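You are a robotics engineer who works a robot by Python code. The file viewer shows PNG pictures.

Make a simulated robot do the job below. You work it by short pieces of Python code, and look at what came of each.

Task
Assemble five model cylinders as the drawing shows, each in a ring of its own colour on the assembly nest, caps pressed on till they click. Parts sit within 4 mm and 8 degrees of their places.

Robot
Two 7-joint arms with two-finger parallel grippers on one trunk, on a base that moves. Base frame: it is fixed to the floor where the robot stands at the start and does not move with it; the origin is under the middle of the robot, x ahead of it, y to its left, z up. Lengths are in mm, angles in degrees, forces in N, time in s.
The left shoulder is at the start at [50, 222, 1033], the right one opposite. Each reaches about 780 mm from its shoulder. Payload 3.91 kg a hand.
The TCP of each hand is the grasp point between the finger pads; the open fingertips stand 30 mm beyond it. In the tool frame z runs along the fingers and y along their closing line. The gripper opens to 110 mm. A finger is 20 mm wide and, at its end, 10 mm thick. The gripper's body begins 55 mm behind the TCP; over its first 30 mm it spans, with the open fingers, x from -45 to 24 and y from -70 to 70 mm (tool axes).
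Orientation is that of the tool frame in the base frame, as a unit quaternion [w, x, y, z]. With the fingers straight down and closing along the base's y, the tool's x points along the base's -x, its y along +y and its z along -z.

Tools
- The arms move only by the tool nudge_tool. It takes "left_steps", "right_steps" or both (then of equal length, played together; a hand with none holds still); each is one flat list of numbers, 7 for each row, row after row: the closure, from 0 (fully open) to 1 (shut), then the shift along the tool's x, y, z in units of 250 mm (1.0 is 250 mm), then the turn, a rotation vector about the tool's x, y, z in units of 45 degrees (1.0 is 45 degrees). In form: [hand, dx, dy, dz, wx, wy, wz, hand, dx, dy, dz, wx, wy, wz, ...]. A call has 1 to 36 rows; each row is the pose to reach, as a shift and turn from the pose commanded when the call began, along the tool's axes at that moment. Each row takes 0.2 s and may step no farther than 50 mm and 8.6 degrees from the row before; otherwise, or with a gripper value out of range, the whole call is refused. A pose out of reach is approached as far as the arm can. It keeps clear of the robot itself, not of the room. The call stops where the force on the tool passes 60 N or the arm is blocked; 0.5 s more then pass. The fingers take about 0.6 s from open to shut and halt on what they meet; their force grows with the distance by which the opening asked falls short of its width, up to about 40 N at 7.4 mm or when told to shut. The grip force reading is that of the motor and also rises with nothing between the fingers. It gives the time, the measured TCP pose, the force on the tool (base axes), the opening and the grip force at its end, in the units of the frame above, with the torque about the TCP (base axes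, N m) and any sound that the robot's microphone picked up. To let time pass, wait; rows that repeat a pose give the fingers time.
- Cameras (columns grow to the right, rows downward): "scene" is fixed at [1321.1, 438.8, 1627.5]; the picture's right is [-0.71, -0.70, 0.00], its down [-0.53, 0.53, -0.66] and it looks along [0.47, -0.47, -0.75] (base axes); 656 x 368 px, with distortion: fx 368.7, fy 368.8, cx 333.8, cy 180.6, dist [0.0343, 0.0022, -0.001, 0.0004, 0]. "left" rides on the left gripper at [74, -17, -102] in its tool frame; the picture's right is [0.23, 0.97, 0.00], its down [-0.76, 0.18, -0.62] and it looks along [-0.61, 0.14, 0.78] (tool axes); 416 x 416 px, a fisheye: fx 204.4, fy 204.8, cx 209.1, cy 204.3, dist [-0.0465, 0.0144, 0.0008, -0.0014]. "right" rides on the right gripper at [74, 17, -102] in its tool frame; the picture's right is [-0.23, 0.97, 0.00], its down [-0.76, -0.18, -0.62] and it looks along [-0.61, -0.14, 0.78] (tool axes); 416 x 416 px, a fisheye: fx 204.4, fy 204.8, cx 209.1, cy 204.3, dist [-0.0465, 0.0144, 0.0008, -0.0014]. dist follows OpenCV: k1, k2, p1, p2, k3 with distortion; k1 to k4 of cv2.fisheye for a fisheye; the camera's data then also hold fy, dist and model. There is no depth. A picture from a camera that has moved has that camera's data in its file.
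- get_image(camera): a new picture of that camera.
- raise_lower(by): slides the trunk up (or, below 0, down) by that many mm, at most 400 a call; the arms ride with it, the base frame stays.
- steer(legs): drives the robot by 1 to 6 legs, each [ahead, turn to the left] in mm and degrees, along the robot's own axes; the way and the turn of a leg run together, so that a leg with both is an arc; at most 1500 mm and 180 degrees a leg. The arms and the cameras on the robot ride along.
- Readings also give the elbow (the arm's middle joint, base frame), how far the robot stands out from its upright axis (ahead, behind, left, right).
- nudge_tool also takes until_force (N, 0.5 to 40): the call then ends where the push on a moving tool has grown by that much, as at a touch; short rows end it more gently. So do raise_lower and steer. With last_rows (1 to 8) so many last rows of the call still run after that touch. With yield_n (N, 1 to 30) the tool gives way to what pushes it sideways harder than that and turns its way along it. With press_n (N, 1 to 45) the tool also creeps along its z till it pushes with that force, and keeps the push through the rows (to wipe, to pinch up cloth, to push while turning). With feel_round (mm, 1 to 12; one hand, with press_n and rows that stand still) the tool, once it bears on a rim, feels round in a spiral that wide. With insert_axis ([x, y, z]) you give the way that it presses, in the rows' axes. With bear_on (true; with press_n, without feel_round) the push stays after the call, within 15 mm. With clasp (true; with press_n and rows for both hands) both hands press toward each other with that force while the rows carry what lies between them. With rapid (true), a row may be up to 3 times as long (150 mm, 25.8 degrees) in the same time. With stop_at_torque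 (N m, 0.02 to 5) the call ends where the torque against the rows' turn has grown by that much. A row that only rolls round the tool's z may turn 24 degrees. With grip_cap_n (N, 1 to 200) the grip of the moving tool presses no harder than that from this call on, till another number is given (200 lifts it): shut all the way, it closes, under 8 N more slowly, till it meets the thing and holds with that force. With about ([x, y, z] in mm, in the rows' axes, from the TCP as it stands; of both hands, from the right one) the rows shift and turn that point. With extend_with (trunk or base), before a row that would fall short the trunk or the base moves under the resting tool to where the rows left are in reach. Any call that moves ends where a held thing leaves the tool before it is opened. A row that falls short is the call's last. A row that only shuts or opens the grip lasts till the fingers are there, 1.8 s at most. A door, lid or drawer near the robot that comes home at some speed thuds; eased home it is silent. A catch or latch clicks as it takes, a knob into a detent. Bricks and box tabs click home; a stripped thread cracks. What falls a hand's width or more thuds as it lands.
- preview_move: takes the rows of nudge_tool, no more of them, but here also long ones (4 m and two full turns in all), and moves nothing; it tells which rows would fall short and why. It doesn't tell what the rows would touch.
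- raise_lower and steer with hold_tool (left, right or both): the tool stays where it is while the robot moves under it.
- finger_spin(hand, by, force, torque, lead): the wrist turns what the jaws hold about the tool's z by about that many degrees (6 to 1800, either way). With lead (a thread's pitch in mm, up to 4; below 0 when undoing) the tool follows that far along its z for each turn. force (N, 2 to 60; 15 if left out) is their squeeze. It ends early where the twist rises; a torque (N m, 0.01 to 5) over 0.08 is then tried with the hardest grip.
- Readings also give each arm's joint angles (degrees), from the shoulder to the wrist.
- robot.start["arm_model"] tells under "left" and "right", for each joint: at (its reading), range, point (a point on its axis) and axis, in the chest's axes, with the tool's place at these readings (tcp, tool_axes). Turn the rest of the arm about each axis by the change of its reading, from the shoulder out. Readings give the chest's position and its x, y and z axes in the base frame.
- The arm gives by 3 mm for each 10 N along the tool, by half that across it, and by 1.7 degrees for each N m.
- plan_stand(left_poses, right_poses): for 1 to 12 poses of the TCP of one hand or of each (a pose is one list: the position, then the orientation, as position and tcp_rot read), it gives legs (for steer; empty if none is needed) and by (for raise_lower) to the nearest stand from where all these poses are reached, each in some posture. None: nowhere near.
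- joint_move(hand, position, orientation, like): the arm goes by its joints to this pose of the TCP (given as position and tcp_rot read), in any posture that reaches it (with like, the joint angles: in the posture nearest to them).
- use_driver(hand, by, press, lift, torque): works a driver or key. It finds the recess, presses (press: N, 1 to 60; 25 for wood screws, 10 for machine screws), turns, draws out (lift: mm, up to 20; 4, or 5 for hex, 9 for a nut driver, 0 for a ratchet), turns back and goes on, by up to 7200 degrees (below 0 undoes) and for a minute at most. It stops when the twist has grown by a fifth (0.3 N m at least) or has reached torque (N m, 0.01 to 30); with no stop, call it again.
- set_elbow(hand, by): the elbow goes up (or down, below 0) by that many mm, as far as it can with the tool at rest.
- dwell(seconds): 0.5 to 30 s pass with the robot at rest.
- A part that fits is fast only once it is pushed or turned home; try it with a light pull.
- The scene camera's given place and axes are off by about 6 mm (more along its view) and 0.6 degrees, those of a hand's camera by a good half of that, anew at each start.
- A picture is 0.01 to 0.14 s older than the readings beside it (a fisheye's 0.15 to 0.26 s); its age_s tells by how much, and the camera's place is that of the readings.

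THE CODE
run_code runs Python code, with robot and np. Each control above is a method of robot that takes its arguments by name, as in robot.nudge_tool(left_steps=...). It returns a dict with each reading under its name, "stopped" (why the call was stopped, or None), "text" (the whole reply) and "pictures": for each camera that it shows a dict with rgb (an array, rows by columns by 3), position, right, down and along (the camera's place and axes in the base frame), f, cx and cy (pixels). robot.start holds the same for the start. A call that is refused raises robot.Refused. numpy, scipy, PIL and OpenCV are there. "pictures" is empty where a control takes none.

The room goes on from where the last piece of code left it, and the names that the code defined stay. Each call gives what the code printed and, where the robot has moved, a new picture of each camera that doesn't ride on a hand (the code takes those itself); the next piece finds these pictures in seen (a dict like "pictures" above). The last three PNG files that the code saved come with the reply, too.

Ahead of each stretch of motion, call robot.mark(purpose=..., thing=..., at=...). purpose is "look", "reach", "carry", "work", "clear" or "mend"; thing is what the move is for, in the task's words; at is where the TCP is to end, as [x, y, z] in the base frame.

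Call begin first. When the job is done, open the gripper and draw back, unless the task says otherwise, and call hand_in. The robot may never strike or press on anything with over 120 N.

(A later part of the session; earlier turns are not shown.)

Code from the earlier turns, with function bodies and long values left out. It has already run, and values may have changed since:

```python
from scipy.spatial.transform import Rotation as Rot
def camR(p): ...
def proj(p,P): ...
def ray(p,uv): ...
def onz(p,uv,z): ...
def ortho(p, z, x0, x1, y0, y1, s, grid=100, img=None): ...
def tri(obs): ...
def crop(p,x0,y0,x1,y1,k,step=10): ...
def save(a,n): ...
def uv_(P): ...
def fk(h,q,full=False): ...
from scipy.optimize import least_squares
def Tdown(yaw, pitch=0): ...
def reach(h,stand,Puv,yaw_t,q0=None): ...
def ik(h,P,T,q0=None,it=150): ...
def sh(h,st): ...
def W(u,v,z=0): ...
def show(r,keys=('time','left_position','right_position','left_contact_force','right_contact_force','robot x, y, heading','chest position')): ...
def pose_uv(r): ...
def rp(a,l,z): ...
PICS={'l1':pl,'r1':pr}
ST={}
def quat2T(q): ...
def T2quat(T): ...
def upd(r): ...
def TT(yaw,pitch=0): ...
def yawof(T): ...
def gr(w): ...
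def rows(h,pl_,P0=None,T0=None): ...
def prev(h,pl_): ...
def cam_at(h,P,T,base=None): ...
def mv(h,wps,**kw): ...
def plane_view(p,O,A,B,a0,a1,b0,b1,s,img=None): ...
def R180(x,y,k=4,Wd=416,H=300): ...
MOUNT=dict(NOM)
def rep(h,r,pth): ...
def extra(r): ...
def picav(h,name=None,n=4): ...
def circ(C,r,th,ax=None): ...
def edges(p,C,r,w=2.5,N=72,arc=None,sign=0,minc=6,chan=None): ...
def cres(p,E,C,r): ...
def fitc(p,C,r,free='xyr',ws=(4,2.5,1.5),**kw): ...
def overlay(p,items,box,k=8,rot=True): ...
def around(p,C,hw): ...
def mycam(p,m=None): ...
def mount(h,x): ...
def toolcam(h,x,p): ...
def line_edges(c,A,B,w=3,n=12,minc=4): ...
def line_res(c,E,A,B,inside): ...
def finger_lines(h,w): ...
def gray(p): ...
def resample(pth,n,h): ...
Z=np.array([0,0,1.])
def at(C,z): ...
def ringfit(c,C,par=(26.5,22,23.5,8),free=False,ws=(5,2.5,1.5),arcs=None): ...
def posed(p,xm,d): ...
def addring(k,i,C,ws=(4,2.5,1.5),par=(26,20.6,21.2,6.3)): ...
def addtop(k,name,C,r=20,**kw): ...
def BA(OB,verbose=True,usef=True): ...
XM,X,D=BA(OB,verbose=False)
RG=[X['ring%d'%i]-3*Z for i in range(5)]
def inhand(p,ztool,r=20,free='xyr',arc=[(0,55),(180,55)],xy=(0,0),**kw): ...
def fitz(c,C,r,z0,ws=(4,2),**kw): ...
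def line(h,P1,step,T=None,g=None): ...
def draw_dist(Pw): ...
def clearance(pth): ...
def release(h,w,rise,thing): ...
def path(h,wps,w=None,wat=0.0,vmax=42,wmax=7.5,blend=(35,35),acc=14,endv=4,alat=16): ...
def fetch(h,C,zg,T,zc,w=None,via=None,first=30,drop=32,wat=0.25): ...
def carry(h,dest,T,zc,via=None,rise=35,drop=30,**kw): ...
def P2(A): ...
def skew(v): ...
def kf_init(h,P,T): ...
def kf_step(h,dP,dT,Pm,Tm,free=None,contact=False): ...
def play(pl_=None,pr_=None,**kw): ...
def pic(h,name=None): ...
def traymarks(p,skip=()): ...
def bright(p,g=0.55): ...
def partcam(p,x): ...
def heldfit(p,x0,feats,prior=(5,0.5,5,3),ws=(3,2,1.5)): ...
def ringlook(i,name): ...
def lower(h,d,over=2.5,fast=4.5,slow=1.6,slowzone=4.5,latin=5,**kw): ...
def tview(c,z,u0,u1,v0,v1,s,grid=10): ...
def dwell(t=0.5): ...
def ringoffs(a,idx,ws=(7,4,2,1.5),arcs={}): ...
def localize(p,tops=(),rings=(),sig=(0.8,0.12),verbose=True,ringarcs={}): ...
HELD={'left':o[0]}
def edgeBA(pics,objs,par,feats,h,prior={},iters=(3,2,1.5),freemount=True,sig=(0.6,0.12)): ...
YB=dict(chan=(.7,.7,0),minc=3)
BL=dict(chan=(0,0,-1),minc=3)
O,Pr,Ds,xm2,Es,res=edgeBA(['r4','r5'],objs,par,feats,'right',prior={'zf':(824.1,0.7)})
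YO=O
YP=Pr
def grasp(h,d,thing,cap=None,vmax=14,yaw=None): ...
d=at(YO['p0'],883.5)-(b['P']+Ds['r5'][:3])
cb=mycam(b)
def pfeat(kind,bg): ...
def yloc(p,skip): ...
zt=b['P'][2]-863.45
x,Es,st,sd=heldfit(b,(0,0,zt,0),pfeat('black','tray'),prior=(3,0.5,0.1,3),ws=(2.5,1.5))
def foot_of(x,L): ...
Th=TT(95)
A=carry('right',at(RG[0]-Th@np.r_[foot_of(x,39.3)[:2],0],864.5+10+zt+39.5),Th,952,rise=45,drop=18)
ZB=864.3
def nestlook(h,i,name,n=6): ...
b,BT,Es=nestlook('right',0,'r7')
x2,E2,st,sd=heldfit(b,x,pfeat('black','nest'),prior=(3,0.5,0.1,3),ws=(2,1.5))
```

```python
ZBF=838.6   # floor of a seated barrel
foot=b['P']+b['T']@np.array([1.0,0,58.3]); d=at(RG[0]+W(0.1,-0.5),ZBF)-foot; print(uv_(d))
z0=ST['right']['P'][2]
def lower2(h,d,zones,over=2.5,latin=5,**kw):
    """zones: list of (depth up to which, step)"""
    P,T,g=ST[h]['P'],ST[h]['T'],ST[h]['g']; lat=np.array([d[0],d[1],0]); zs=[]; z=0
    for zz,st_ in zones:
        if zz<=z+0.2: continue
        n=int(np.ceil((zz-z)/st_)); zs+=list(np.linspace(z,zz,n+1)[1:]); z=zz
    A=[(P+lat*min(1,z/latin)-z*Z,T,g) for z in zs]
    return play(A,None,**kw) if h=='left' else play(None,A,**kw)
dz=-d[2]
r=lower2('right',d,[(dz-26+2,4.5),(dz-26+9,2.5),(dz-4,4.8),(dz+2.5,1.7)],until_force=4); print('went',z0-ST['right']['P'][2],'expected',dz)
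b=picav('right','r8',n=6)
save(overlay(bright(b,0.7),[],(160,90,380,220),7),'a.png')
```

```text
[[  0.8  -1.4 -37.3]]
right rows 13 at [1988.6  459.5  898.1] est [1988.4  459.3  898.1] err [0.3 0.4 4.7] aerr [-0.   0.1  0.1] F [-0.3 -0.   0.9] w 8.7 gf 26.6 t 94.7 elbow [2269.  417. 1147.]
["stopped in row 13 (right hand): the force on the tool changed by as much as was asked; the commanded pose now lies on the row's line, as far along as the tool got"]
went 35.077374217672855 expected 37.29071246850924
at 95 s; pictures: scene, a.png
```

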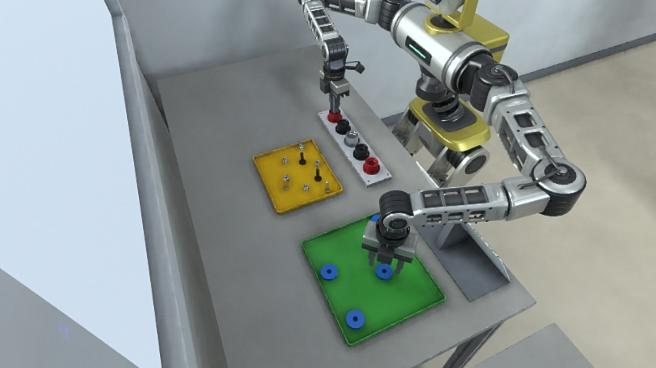

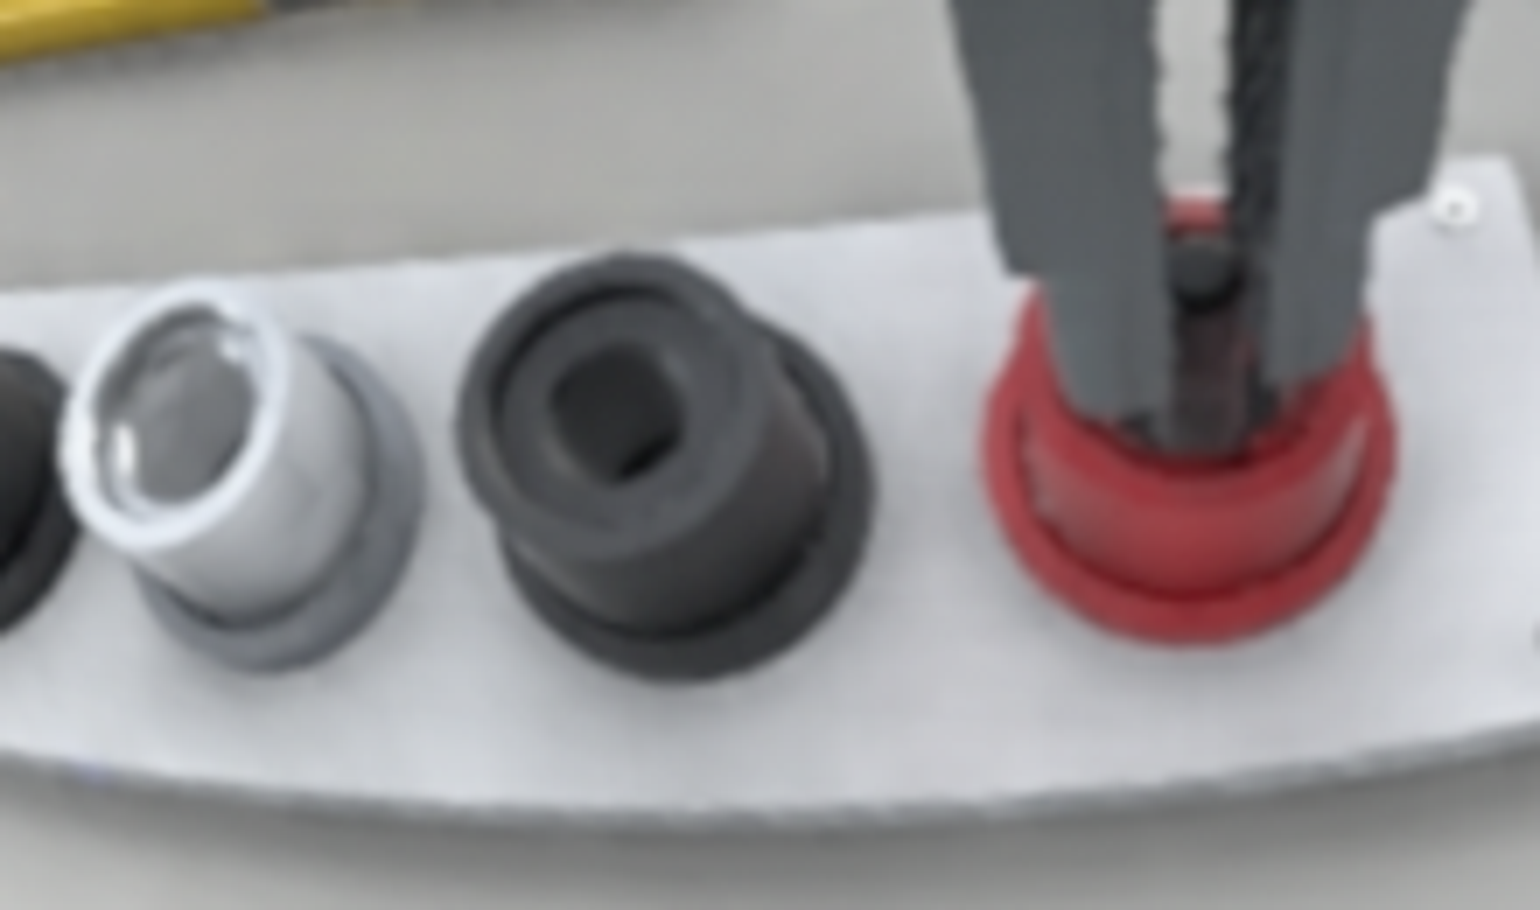

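```python
release('right',26,19,'black piston'); YGONE={'p0'}
b=picav('right','r9',n=6); save(overlay(bright(b,0.7),[],(160,90,380,220),6),'a.png')
def tohover(n,z,yaw,zc,thing,zg,w=None,**kw):
    A=fetch('right',YO[n],z,TT(yaw),zc,w=w,drop=20,**kw); P2(A)
    robot.mark(purpose='reach',thing=thing,at=at(YO[n],zg).round().tolist())
    return play(None,A+[A[-1]])
def pistlook(n,kind,name):
    b=picav('right',name,n=6); yloc(b,YGONE); c=mycam(b); C=YO[n].copy()
    F=[(z+863.45,r_,kw) for z,r_,kw in pfeat(kind,'tray')]
    for w in (3,1.5):
        Es=[edges(c,at(C,z),r_,w=w,**kw) for z,r_,kw in F]
        s=least_squares(lambda x:np.concatenate([cres(c,E,at(C+np.r_[x,0],z),r_) for E,(z,r_,kw) in zip(Es,F) if len(E)]),[0.,0.],loss='cauchy',f_scale=0.4); C=C+np.r_[s.x,0]
    print('piston off map',uv_(C-YO[n])[0],'res',np.median(np.abs(s.fun)).round(2),[len(E) for E in Es])
    save(overlay(bright(b,0.7),Es,(150,90,290,200),8),'b.png')
    return at(C,883)-b['P']
tohover('p1',904,100,930,'black piston',883)
d=pistlook('p1','black','r10'); print(uv_(d))
```

```text
right rows 3 at [1988.8  459.1  917.1] est [1988.5  459.2  917.1] err [ 0.3 -0.1 -0. ] aerr [0.1 0.1 0.1] F [-0.   0.3 -0.3] w 25.4 gf 0.1 t 95.9 elbow [2269.  419. 1156.]
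[[1981, 468, 921], [1965, 488, 926], [1942, 517, 930], [1916, 549, 930], [1890, 580, 930], [1869, 607, 928], [1853, 627, 923], [1845, 636, 912], [1845, 636, 904]]
right rows 10 at [1844.5  635.5  903.5] est [1844.9  636.3  903.8] err [-0.5 -0.9 -0.5] aerr [-0.1 -0.1 -0.4] F [-0.3  0.1  0.2] w 25.4 gf 0.0 t 98.1 elbow [2104.  521. 1144.]
  loc 3 dP [-0.5 -0.5  1.8] dR [-0.04 -0.   -0.09] res [-0.3 -0.1  0.4  0.1 -0.1 -0. ]
piston off map [-0.8 -1.1  0. ] res 0.05 [21, 27, 10]
[[ -0.   -0.1 -22.5]]
at 98 s; pictures: scene, a.png, b.png
```

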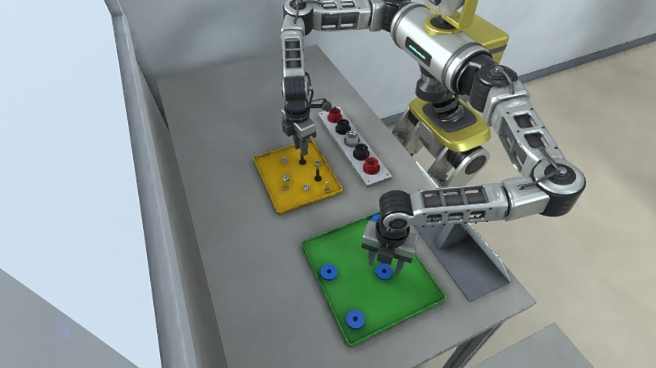

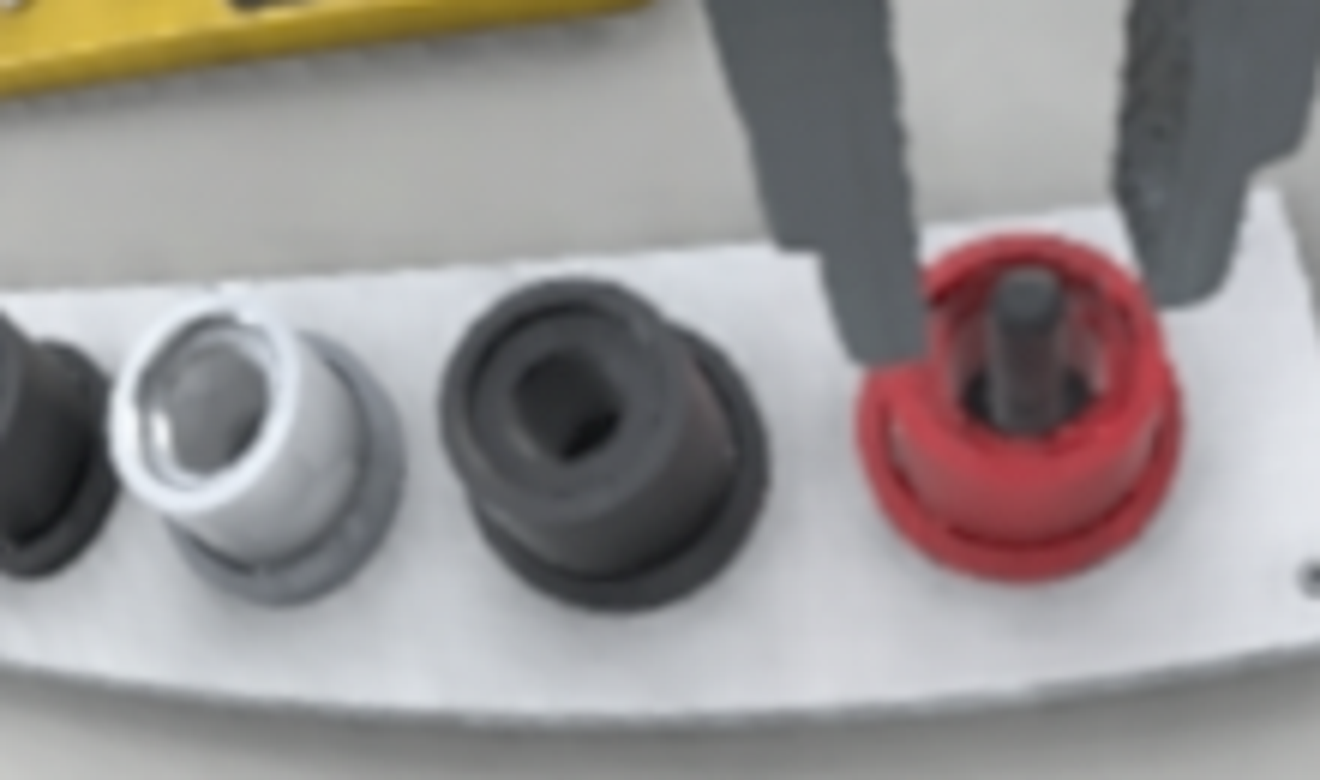

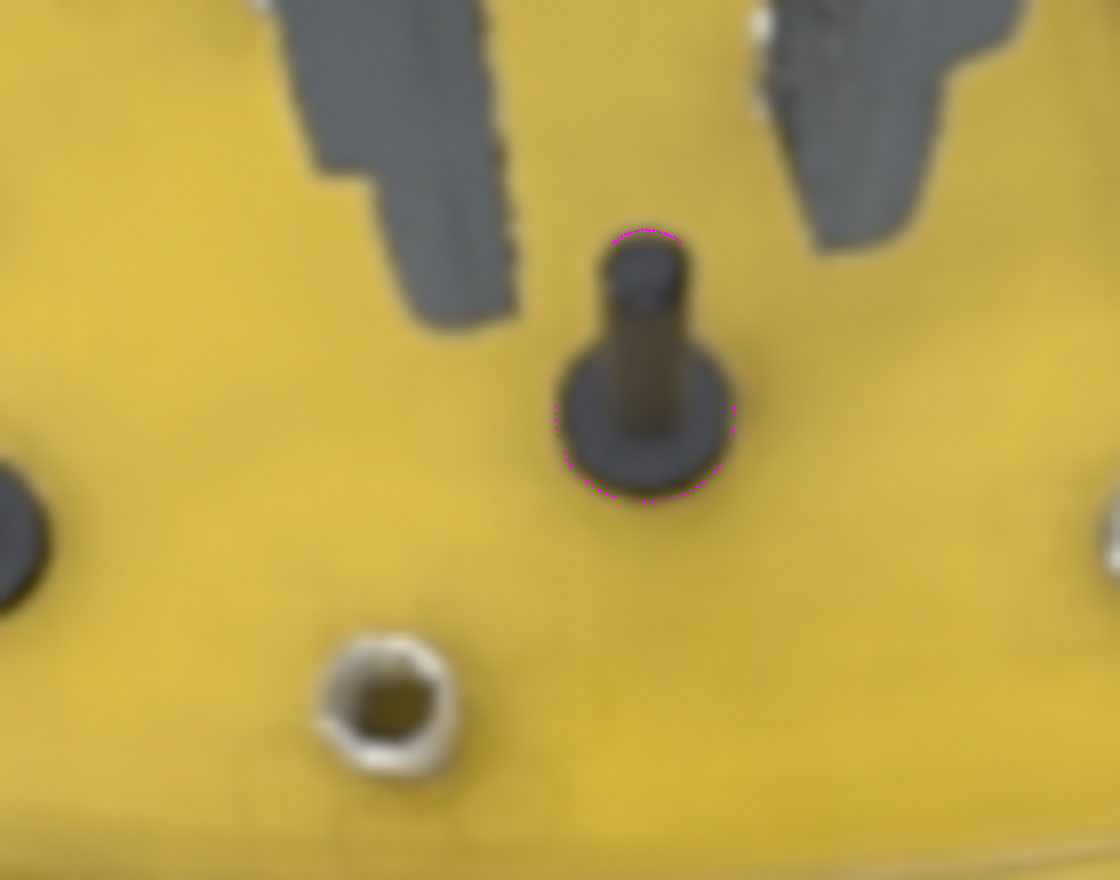

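```python
def pistlook(n,kind,name):
    b=picav('right',name,n=6); c=mycam(b); C=YO[n].copy()
    F=[(z+863.45,r_,kw) for z,r_,kw in pfeat(kind,'tray')]
    for w in (3,1.5):
        Es=[edges(c,at(C,z),r_,w=w,**kw) for z,r_,kw in F]
        s=least_squares(lambda x:np.concatenate([cres(c,E,at(C+np.r_[x,0],z),r_) for E,(z,r_,kw) in zip(Es,F) if len(E)]),[0.,0.],loss='cauchy',f_scale=0.4); C=C+np.r_[s.x,0]
    print('piston off map',uv_(C-YO[n])[0],'res',np.median(np.abs(s.fun)).round(2),[len(E) for E in Es])
    save(overlay(bright(b,0.7),Es,(150,90,290,200),6),'b.png')
    d=at(C,883)-b['P']; print('to go',uv_(d)[0]); return d
def pistgrab(n,kind,d,name):
    r=grasp('right',d,kind+' piston'); YGONE.add(n); assert 7<r['right_grip_width']<10.5
    b=picav('right',name,n=6); zt=b['P'][2]-863.45
    x,Es,st,sd=heldfit(b,(0,0,zt,0),pfeat(kind,'tray'),prior=(3,0.5,0.1,3),ws=(2.5,1.5)); print('held',x,st,'foot',foot_of(x,39.3)); HELD['right']=x
    save(overlay(bright(b,0.7),Es,(170,120,260,210),7),'c.png'); return x
def pistcarry(i,kind,yaw,zc=955):
    x=HELD['right']; f=foot_of(x,39.3); Th=TT(yaw)
    A=carry('right',at(RG[i]-Th@np.r_[f[:2],0],864.5+10+f[2]),Th,zc,rise=45,drop=18); P2(A)
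    robot.mark(purpose='carry',thing=kind+' piston',at=at(A[-1][0],ZBF+f[2]).round().tolist())
    return play(None,A+[A[-1]])
def nestlook(h,i,name,n=6):
    a=picav(h,name,n=n); near=[j for j in range(5) if abs(j-i)<=2]
    localize(a,rings=near,ringarcs={j:[1] for j in near},sig=(0.7,0.12)); c=mycam(a); out={}; Es=[]
    for j in near:
        C1,r1,E,e=fitc(c,at(RG[j],863.6),19.75,'xy',minc=1.5,ws=(3,2,1.5)); out[j]=C1; Es.append(E)
        print('  barrel',j,uv_(C1-RG[j])[0][:2],len(E),round(e,2))
    return a,out,Es
d=pistlook('p1','black','r10'); x=pistgrab('p1','black',d,'r11')
pistcarry(2,'black',100)
b,BT,Es=nestlook('right',2,'r12')
x2,E2,st,sd=heldfit(b,x,pfeat('black','nest'),prior=(3,0.5,0.1,3),ws=(2,1.5)); print(x2,st,'foot',foot_of(x2,39.3))
save(overlay(bright(b,0.7),Es+E2,(110,80,330,210),7),'a.png')
```

```text
piston off map [-0.4 -1.4  0. ] res 0.2 [21, 27, 10]
to go [ -0.1  -0.9 -20.6]
right rows 5 at [1844.3  635.4  882.4] est [1844.8  635.5  883. ] err [-0.5 -0.1 -0.7] aerr [ 0.1  0.1 -0.4] F [ 0.4  0.3 -0.3] w 8.6 gf 26.0 t 100.4 elbow [2104.  524. 1132.]
held [-0.53 -0.2  19.22  0.09] [(21, -0.04), (27, 0.03), (10, -0.01)] foot [-0.47 -0.2  58.52]
[[1845, 636, 894], [1845, 635, 917], [1845, 626, 937], [1847, 604, 950], [1849, 568, 955], [1851, 530, 955], [1853, 498, 953], [1855, 474, 949], [1855, 461, 941], [1855, 460, 933]]
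right rows 11 at [1855.3  460.9  932. ] est [1855.3  460.2  932.8] err [-0.1  0.8 -1. ] aerr [ 0.2 -0.  -0.3] F [-0.5 -0.7 -0.4] w 8.6 gf 25.7 t 102.8 elbow [2134.  510. 1174.]
  loc 5 dP [-0.1  0.9  2.2] dR [ 0.03 -0.   -0.14] res [-0.1  0.1  0.1 -0.1  0.   0.1 -0.  -0.1  0.   0.2]
  barrel 0 [-1.1 -1.1] 71 0.23
  barrel 1 [-1.4 -1.5] 59 0.25
  barrel 2 [ 0.1 -0.2] 55 0.26
  barrel 3 [ 0.6 -0.6] 61 0.24
  barrel 4 [ 1.3 -0.6] 71 0.21
[-0.6  -0.03 19.22 -0.01] [(21, -0.02), (27, 0.03), (10, -0.09)] foot [-0.61 -0.03 58.52]
at 103 s; pictures: scene, b.png, c.png, a.png
```

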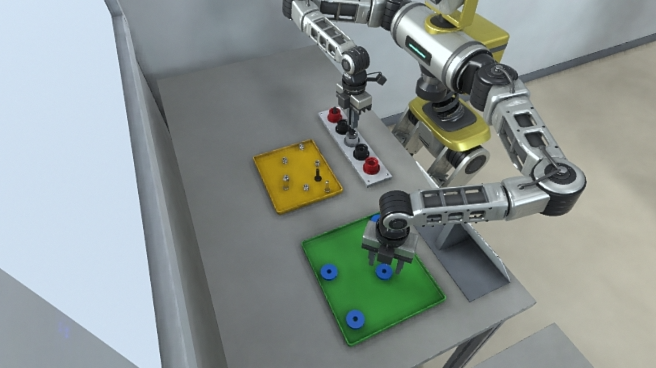

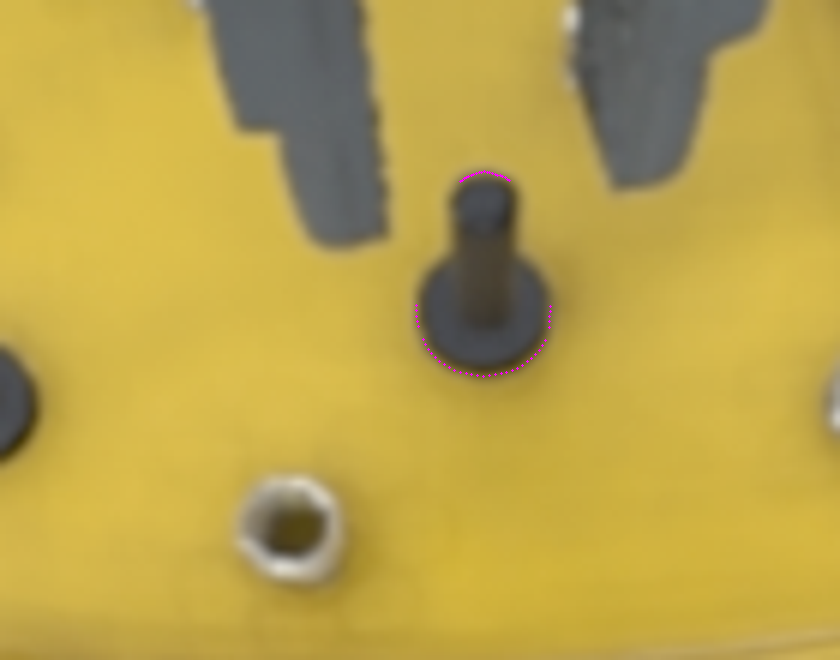

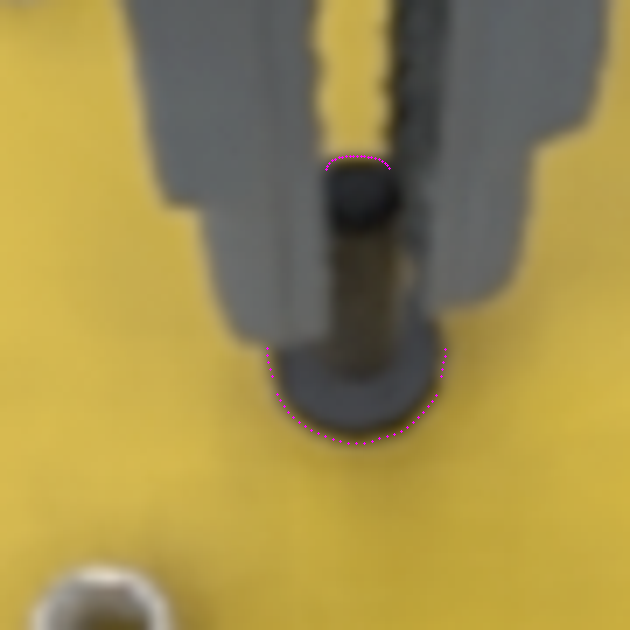

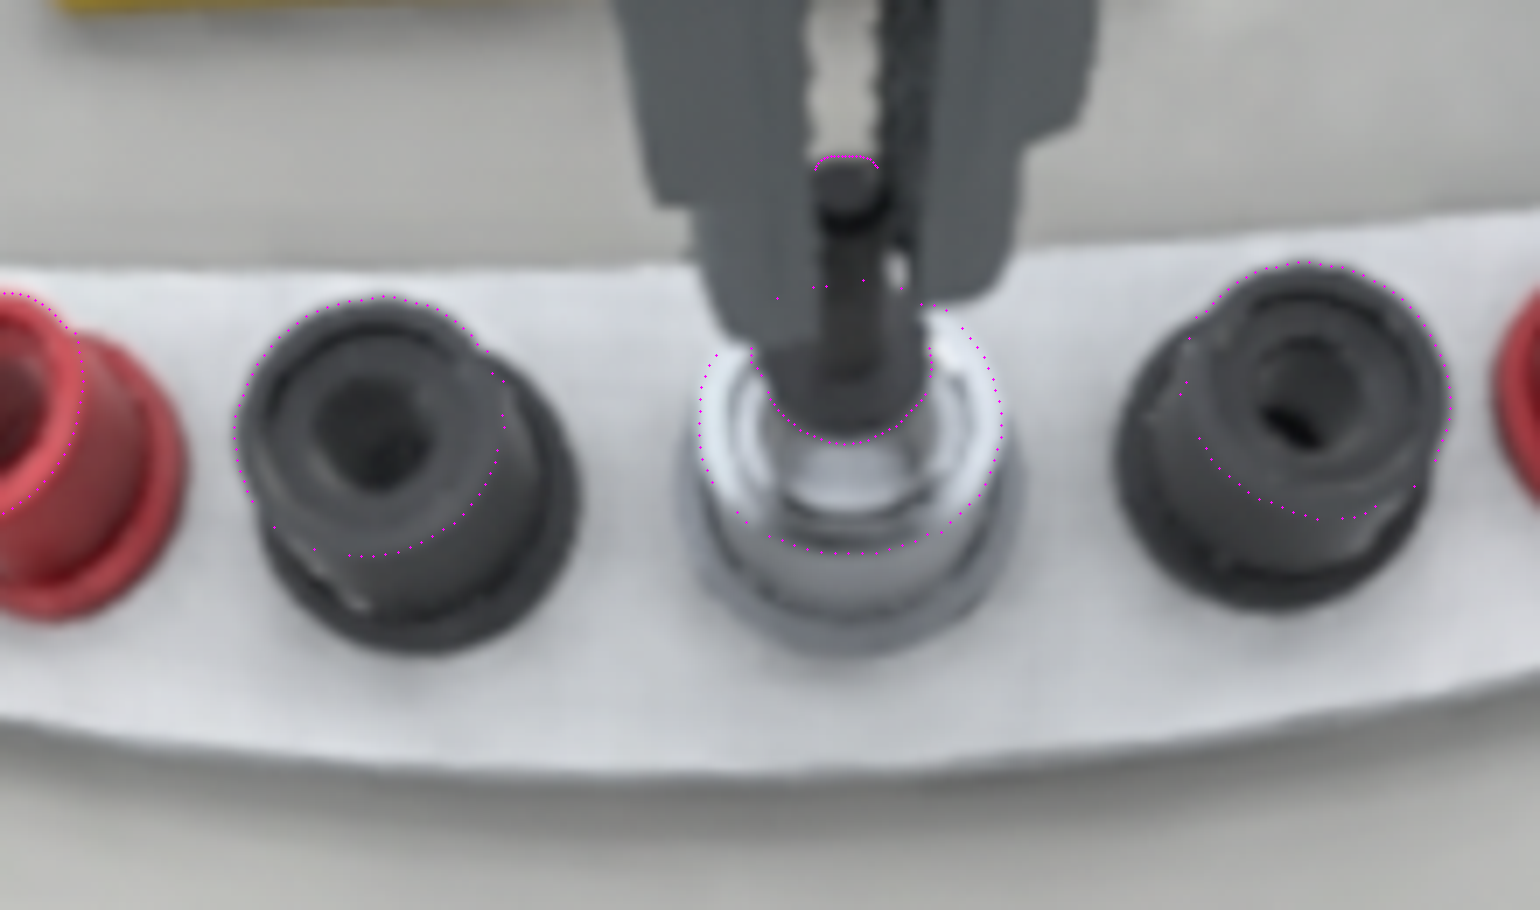

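```python
dwell()
b,BT,Es=nestlook('right',2,'r12')
x2,E2,st,sd=heldfit(b,x,pfeat('black','nest'),prior=(3,0.5,0.1,3),ws=(2,1.5)); print(x2,st,'foot',foot_of(x2,39.3))
foot=b['P']+b['T']@foot_of(x2,39.3); d=at(BT[2],ZBF)-foot; print(uv_(d))
```

```text
loc 5 dP [-0.5  0.5 -0.1] dR [ 0.04  0.05 -0.11] res [-0.   0.   0.  -0.1  0.   0.1  0.  -0.1 -0.   0.1]
  barrel 0 [-0.5 -0.6] 71 0.21
  barrel 1 [-0.9 -1.1] 63 0.21
  barrel 2 [0.1 0.1] 49 0.25
  barrel 3 [ 0.4 -0.1] 63 0.17
  barrel 4 [ 0.8 -0. ] 71 0.17
[-0.59 -0.2  19.22  0.07] [(21, -0.04), (27, 0.03), (10, -0.09)] foot [-0.54 -0.2  58.52]
[[  0.7  -1.  -35.3]]
at 103 s; pictures: scene
```

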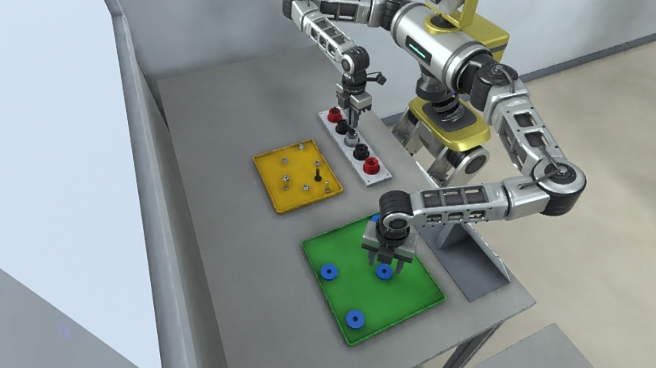

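```python
def pistinsert(d):
    dz=-d[2]; z0=ST['right']['P'][2]
    r=lower2('right',d,[(dz-26+2,4.5),(dz-26+9,2.5),(dz-4,4.8),(dz+2.5,1.7)],until_force=4); went=z0-ST['right']['P'][2]; print('went',went,'expected',dz)
    return abs(went-dz)<2.3
def hold(A,n=2): return A+[A[-1]]*n
def tohover(n,z,yaw,zc,thing,zg,w=None,**kw):
    A=fetch('right',YO[n],z,TT(yaw),zc,w=w,drop=20,**kw); P2(A)
    robot.mark(purpose='reach',thing=thing,at=at(YO[n],zg).round().tolist())
    return play(None,hold(A))
def pistcarry(i,kind,yaw,zc=955):
    x=HELD['right']; f=foot_of(x,39.3); Th=TT(yaw)
    A=carry('right',at(RG[i]-Th@np.r_[f[:2],0],864.5+10+f[2]),Th,zc,rise=45,drop=18); P2(A)
    robot.mark(purpose='carry',thing=kind+' piston',at=at(A[-1][0],ZBF+f[2]).round().tolist())
    return play(None,hold(A))
assert pistinsert(d)
release('right',26,19,'black piston')
b=picav('right','r13',n=4); save(overlay(bright(b,0.7),[],(110,80,330,210),6),'a.png')
tohover('p2',904,105,928,'black piston',883)
d=pistlook('p2','black','r14')
```

```text
right rows 13 at [1855.6  459.4  897.2] est [1855.9  459.3  897.2] err [-0.5  0.1  2.2] aerr [-0.   0.  -0.3] F [ 0.  -0.4  0.4] w 8.6 gf 25.6 t 106.7 elbow [2130.  515. 1151.]
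["stopped in row 13 (right hand): the force on the tool changed by as much as was asked; the commanded pose now lies on the row's line, as far along as the tool got"]
went 35.57306619266399 expected 35.26971723874988
right rows 3 at [1856.6  459.4  915.8] est [1856.   459.3  916. ] err [ 0.7  0.1 -0.4] aerr [-0.   0.  -0.2] F [-0.  -0.2 -0.5] w 25.6 gf 0.0 t 107.9 elbow [2136.  510. 1163.]
[[1850, 469, 920], [1838, 490, 924], [1819, 522, 928], [1799, 556, 928], [1782, 586, 926], [1769, 608, 922], [1762, 619, 912], [1761, 620, 904]]
right rows 10 at [1761.5  620.1  903.6] est [1761.3  620.2  903.9] err [ 0.3 -0.1 -0.4] aerr [ 0.3  0.2 -0.2] F [-0.1  0.4 -0.7] w 25.6 gf 0.0 t 109.9 elbow [2033.  532. 1140.]
piston off map [-0.  -0.7  0. ] res 0.06 [21, 27, 10]
to go [ -0.2  -0.7 -20.8]
at 110 s; pictures: scene, a.png, b.png
```

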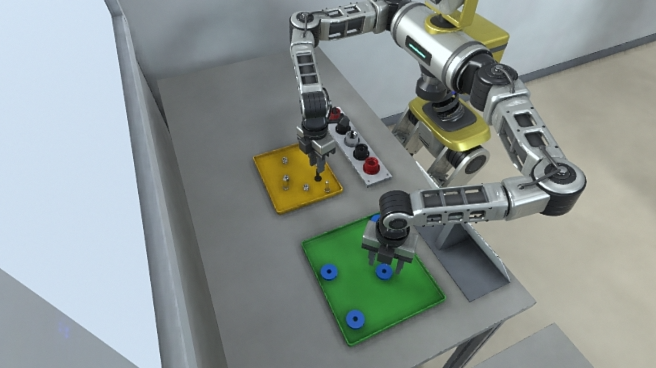

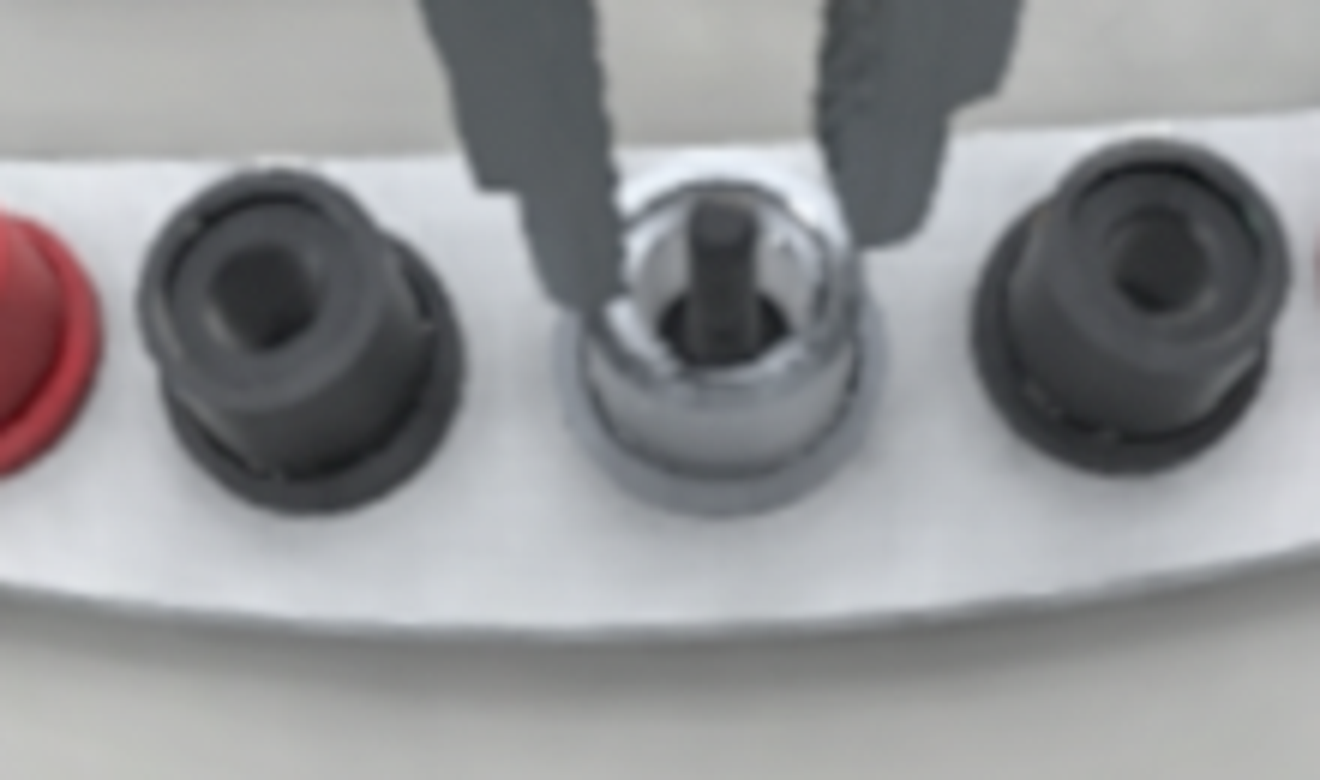

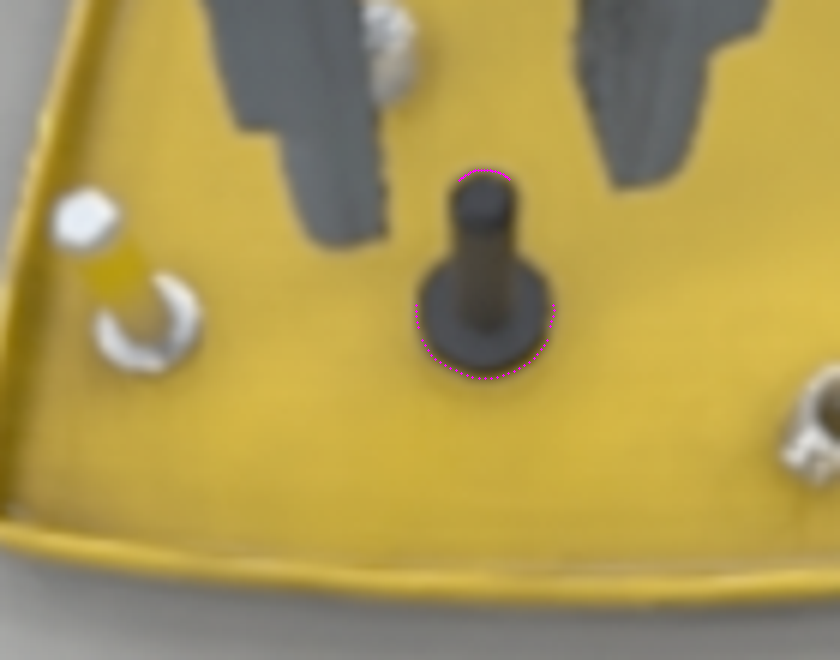

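```python
x=pistgrab('p2','black',d,'r15')
pistcarry(4,'black',105,zc=948)
b,BT,Es=nestlook('right',4,'r16')
x2,E2,st,sd=heldfit(b,x,pfeat('black','nest'),prior=(3,0.5,0.1,3),ws=(2,1.5)); print(x2,st,'foot',foot_of(x2,39.3))
save(overlay(bright(b,0.7),Es+E2,(70,70,290,200),7),'a.png')
```

```text
right rows 5 at [1760.4  619.3  883.6] est [1761.   619.5  883.3] err [-0.6 -0.2  0.4] aerr [ 0.2  0.2 -0.1] F [ 0.9 -0.3 -0.1] w 8.8 gf 27.0 t 112.0 elbow [2030.  530. 1129.]
held [-0.99  0.   19.98  0.73] [(21, 0.03), (27, -0.01), (10, -0.13)] foot [-0.49  0.   59.28]
[[1761, 620, 895], [1760, 617, 918], [1757, 604, 936], [1751, 576, 946], [1742, 539, 948], [1734, 506, 947], [1728, 481, 945], [1725, 466, 940], [1724, 461, 934]]
right rows 11 at [1723.1  462.2  934.2] est [1723.4  461.2  933.9] err [-0.4  1.2  0.4] aerr [ 0.3  0.1 -0. ] F [-0.5  0.2  0.5] w 8.8 gf 27.0 t 114.3 elbow [2002.  524. 1172.]
  loc 3 dP [-0.2  0.2  0.7] dR [-0.01 -0.04  0.01] res [-0.2  0.1  0.2 -0.1  0.   0. ]
  barrel 2 [-0.1 -0.1] 49 0.25
  barrel 3 [-0.5 -0.1] 62 0.2
  barrel 4 [-0.  -0.4] 56 0.23
[-1.02  0.03 19.98  1.88] [(21, -0.02), (27, -0.11), (10, 0.04)] foot [ 0.27  0.03 59.26]
at 114 s; pictures: scene, c.png, a.png
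```

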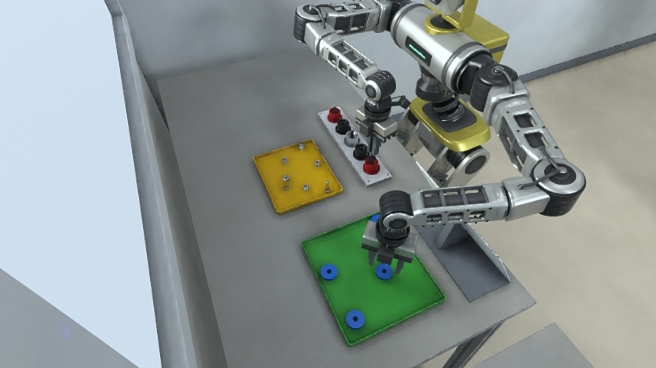

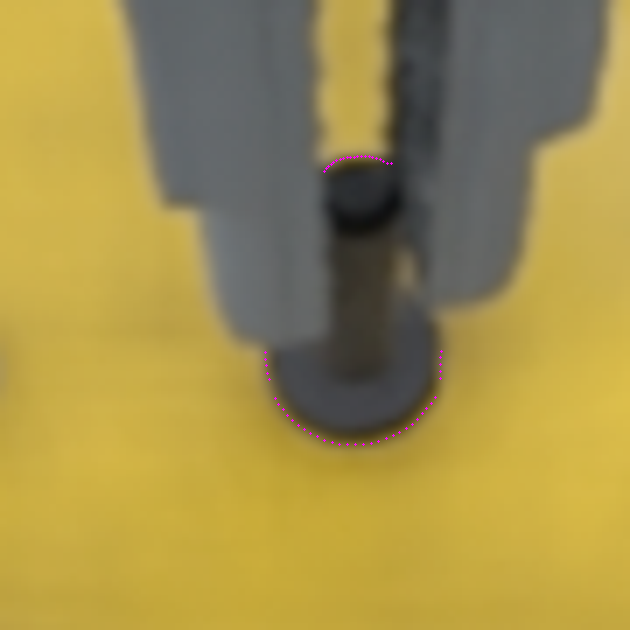

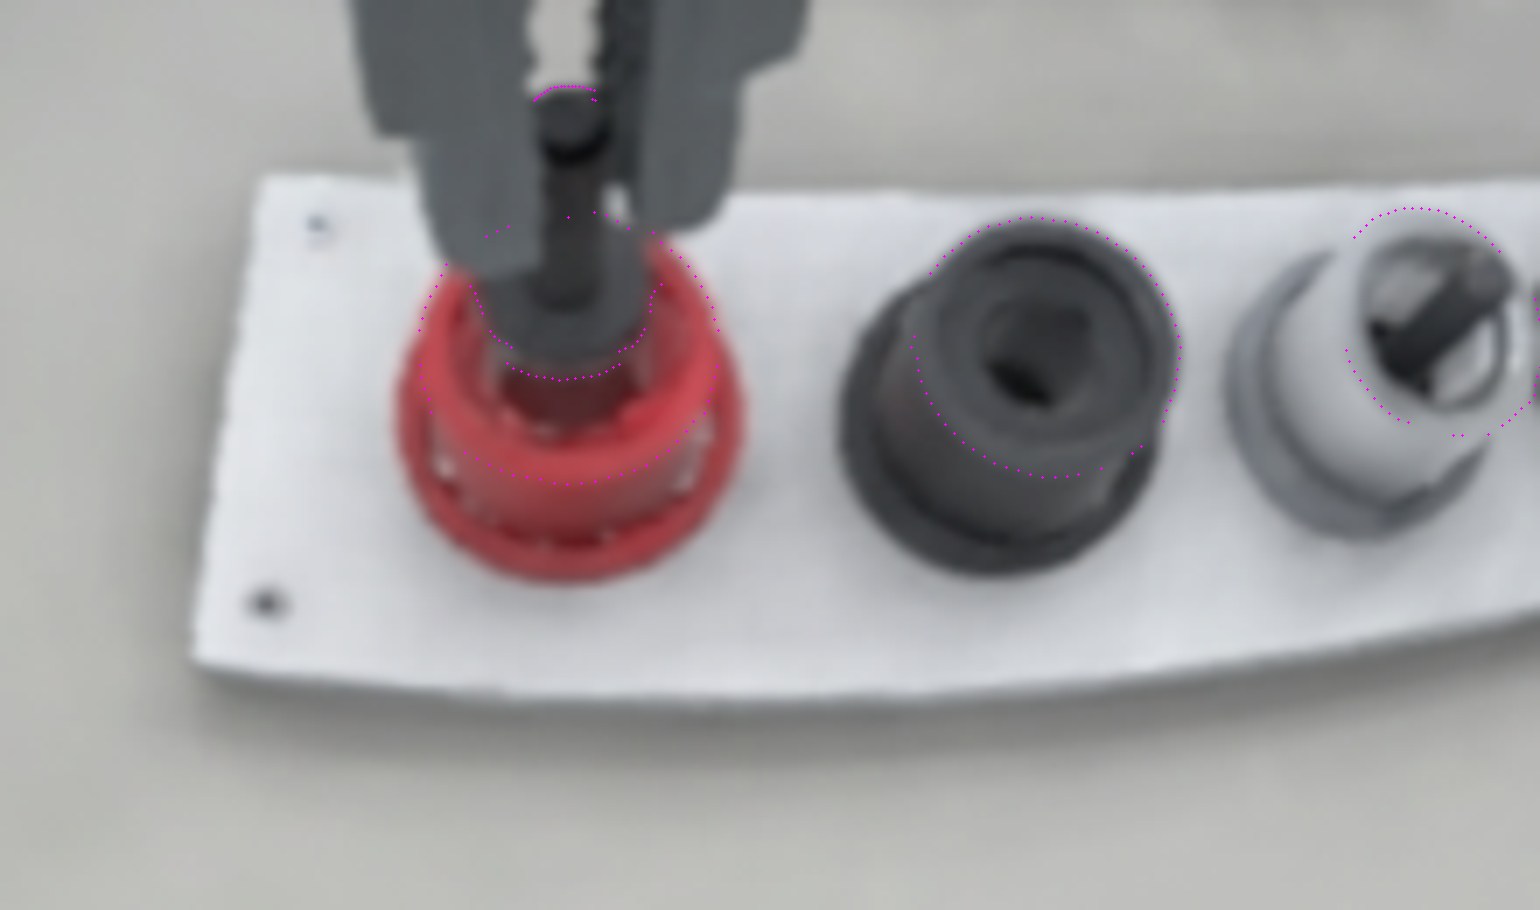

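```python
foot=b['P']+b['T']@foot_of(x,39.3); d=at(BT[4],ZBF)-foot; print(uv_(d))
assert pistinsert(d)
release('right',26,19,'black piston')
b=picav('right','r17',n=4); save(overlay(bright(b,0.7),[],(70,80,290,210),6),'a.png')
tohover('p3',904,108,926,'silver piston',883)
d=pistlook('p3','silver','r18')
```

```text
[[  0.5  -1.4 -36.9]]
right rows 13 at [1723.3  459.7  897.3] est [1723.8  459.8  897.3] err [-0.6 -0.1  2.8] aerr [ 0.2  0.2 -0.1] F [ 0.3 -0.4  0.6] w 8.8 gf 27.5 t 117.5 elbow [1997.  530. 1150.]
["stopped in row 13 (right hand): the force on the tool changed by as much as was asked; the commanded pose now lies on the row's line, as far along as the tool got"]
went 36.57754765750349 expected 36.90044605458115
right rows 3 at [1723.1  458.6  916. ] est [1723.7  459.7  916.1] err [-0.7 -1.2 -0.3] aerr [0.2 0.2 0. ] F [-0.4 -0.   0.2] w 25.7 gf 0.0 t 118.8 elbow [2000.  528. 1162.]
[[1722, 472, 919], [1720, 497, 924], [1716, 535, 926], [1712, 571, 925], [1709, 598, 921], [1708, 612, 912], [1708, 614, 904]]
right rows 9 at [1707.4  615.   902.9] est [1707.5  614.2  903.6] err [-0.   0.8 -1.1] aerr [-0.2  0.2  0.1] F [0.5 0.5 0.1] w 25.7 gf 0.1 t 120.6 elbow [1981.  529. 1137.]
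piston off map [ 0.1 -0.   0. ] res 0.3 [72, 39]
to go [  0.1  -0.5 -20.2]
at 121 s; pictures: scene, a.png, b.png
```

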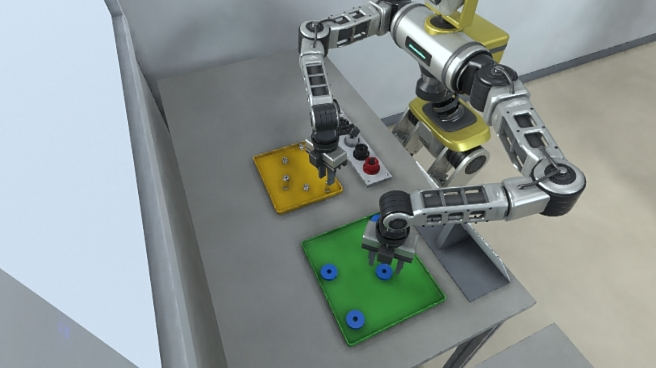

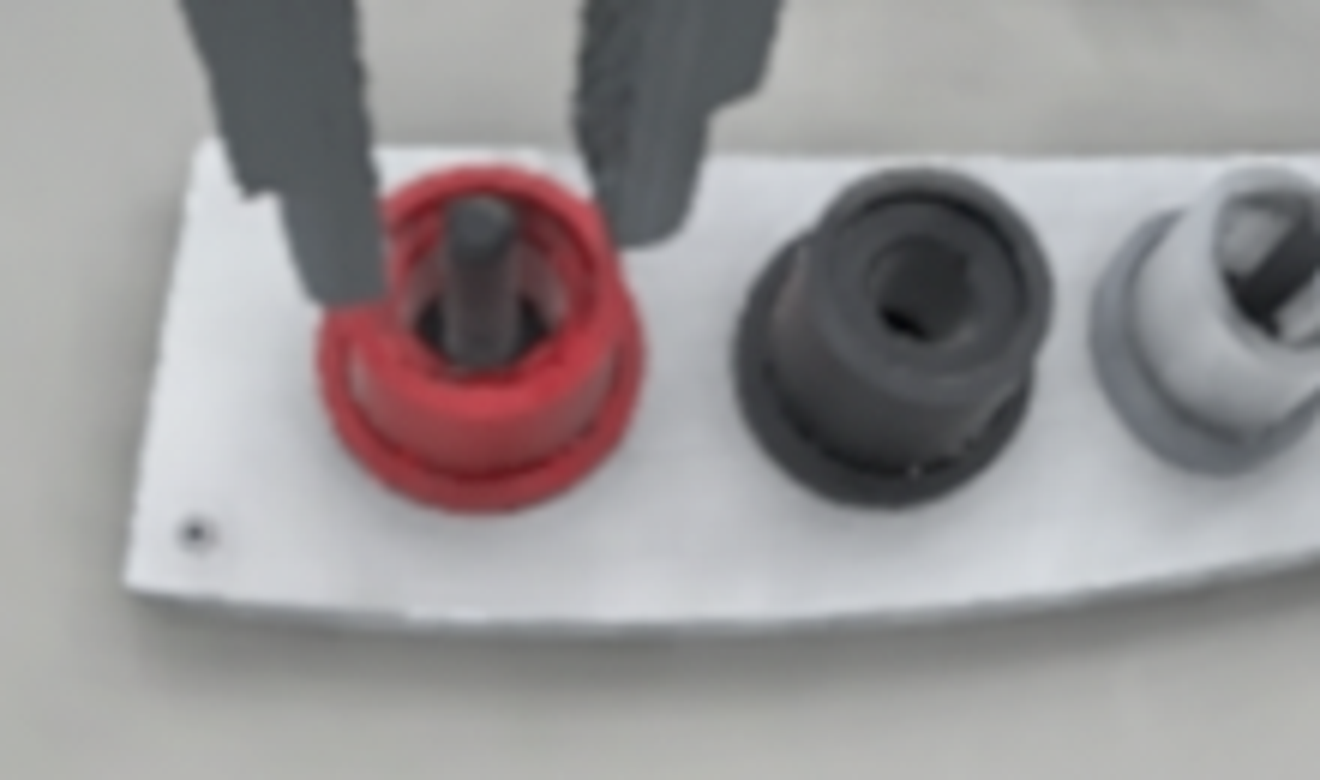

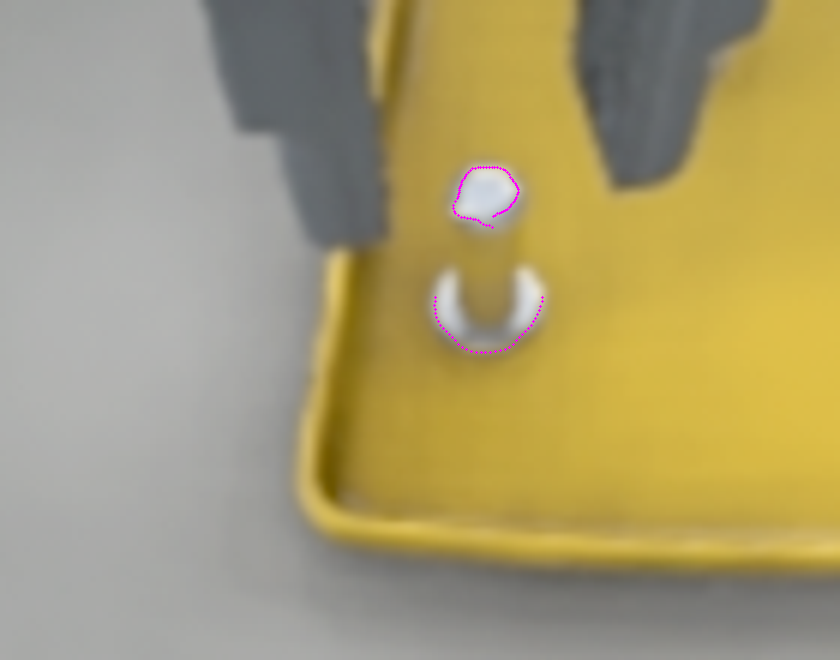

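```python
b=PICS['r18']; c=mycam(b)
Ch,rh,E1,e1=fitc(c,at(YO['p3'],829.9),8.2,'xyr',arc=(180,120),**BL); print(uv_(Ch),rh,e1)
for z in (863.5,865,866.1):
    Ct,rt,E2,e2=fitc(c,at(YO['p3'],z),4.3,'xyr',**BL); print(uv_(Ct),rt,e2)
r=grasp('right',at(Ch,883)-b['P'],'silver piston'); YGONE.add('p3')
b=picav('right','r19',n=6); zt=b['P'][2]-866.1
SF=lambda kw:[(0,4.0,dict(arc=[(0,50),(180,50)],**kw)),(-36.2,8.2,dict(arc=(180,95),**kw))]
x,Es,st,sd=heldfit(b,(0,0,zt,0),SF(BL),prior=(3,0.5,0.1,3),ws=(2.5,1.5)); print('held',x,st,'foot',foot_of(x,42))
save(overlay(bright(b,0.8),Es,(170,120,260,210),10),'c.png')
```

```text
[[1708.   613.2  829.9]] 8.284792968528075 0.20807199341958646
[[1707.7  614.6  863.5]] 3.765399648346768 0.15286072185835098
[[1707.8  613.8  865. ]] 3.7254085662316823 0.15254958331399396
[[1707.8  613.2  866.1]] 3.69611039678772 0.15246552896608725
right rows 4 at [1708.1  612.7  882.5] est [1708.   612.8  883.1] err [ 0.1 -0.1 -0.8] aerr [0.  0.1 0.1] F [-0.1 -0.1  0.3] w 8.6 gf 27.2 t 122.6 elbow [1977.  527. 1123.]
held [-0.41  0.07 16.77 -0.46] [(42, 0.35), (39, 0.0)] foot [-0.75  0.07 58.77]
at 123 s; pictures: scene, c.png
```

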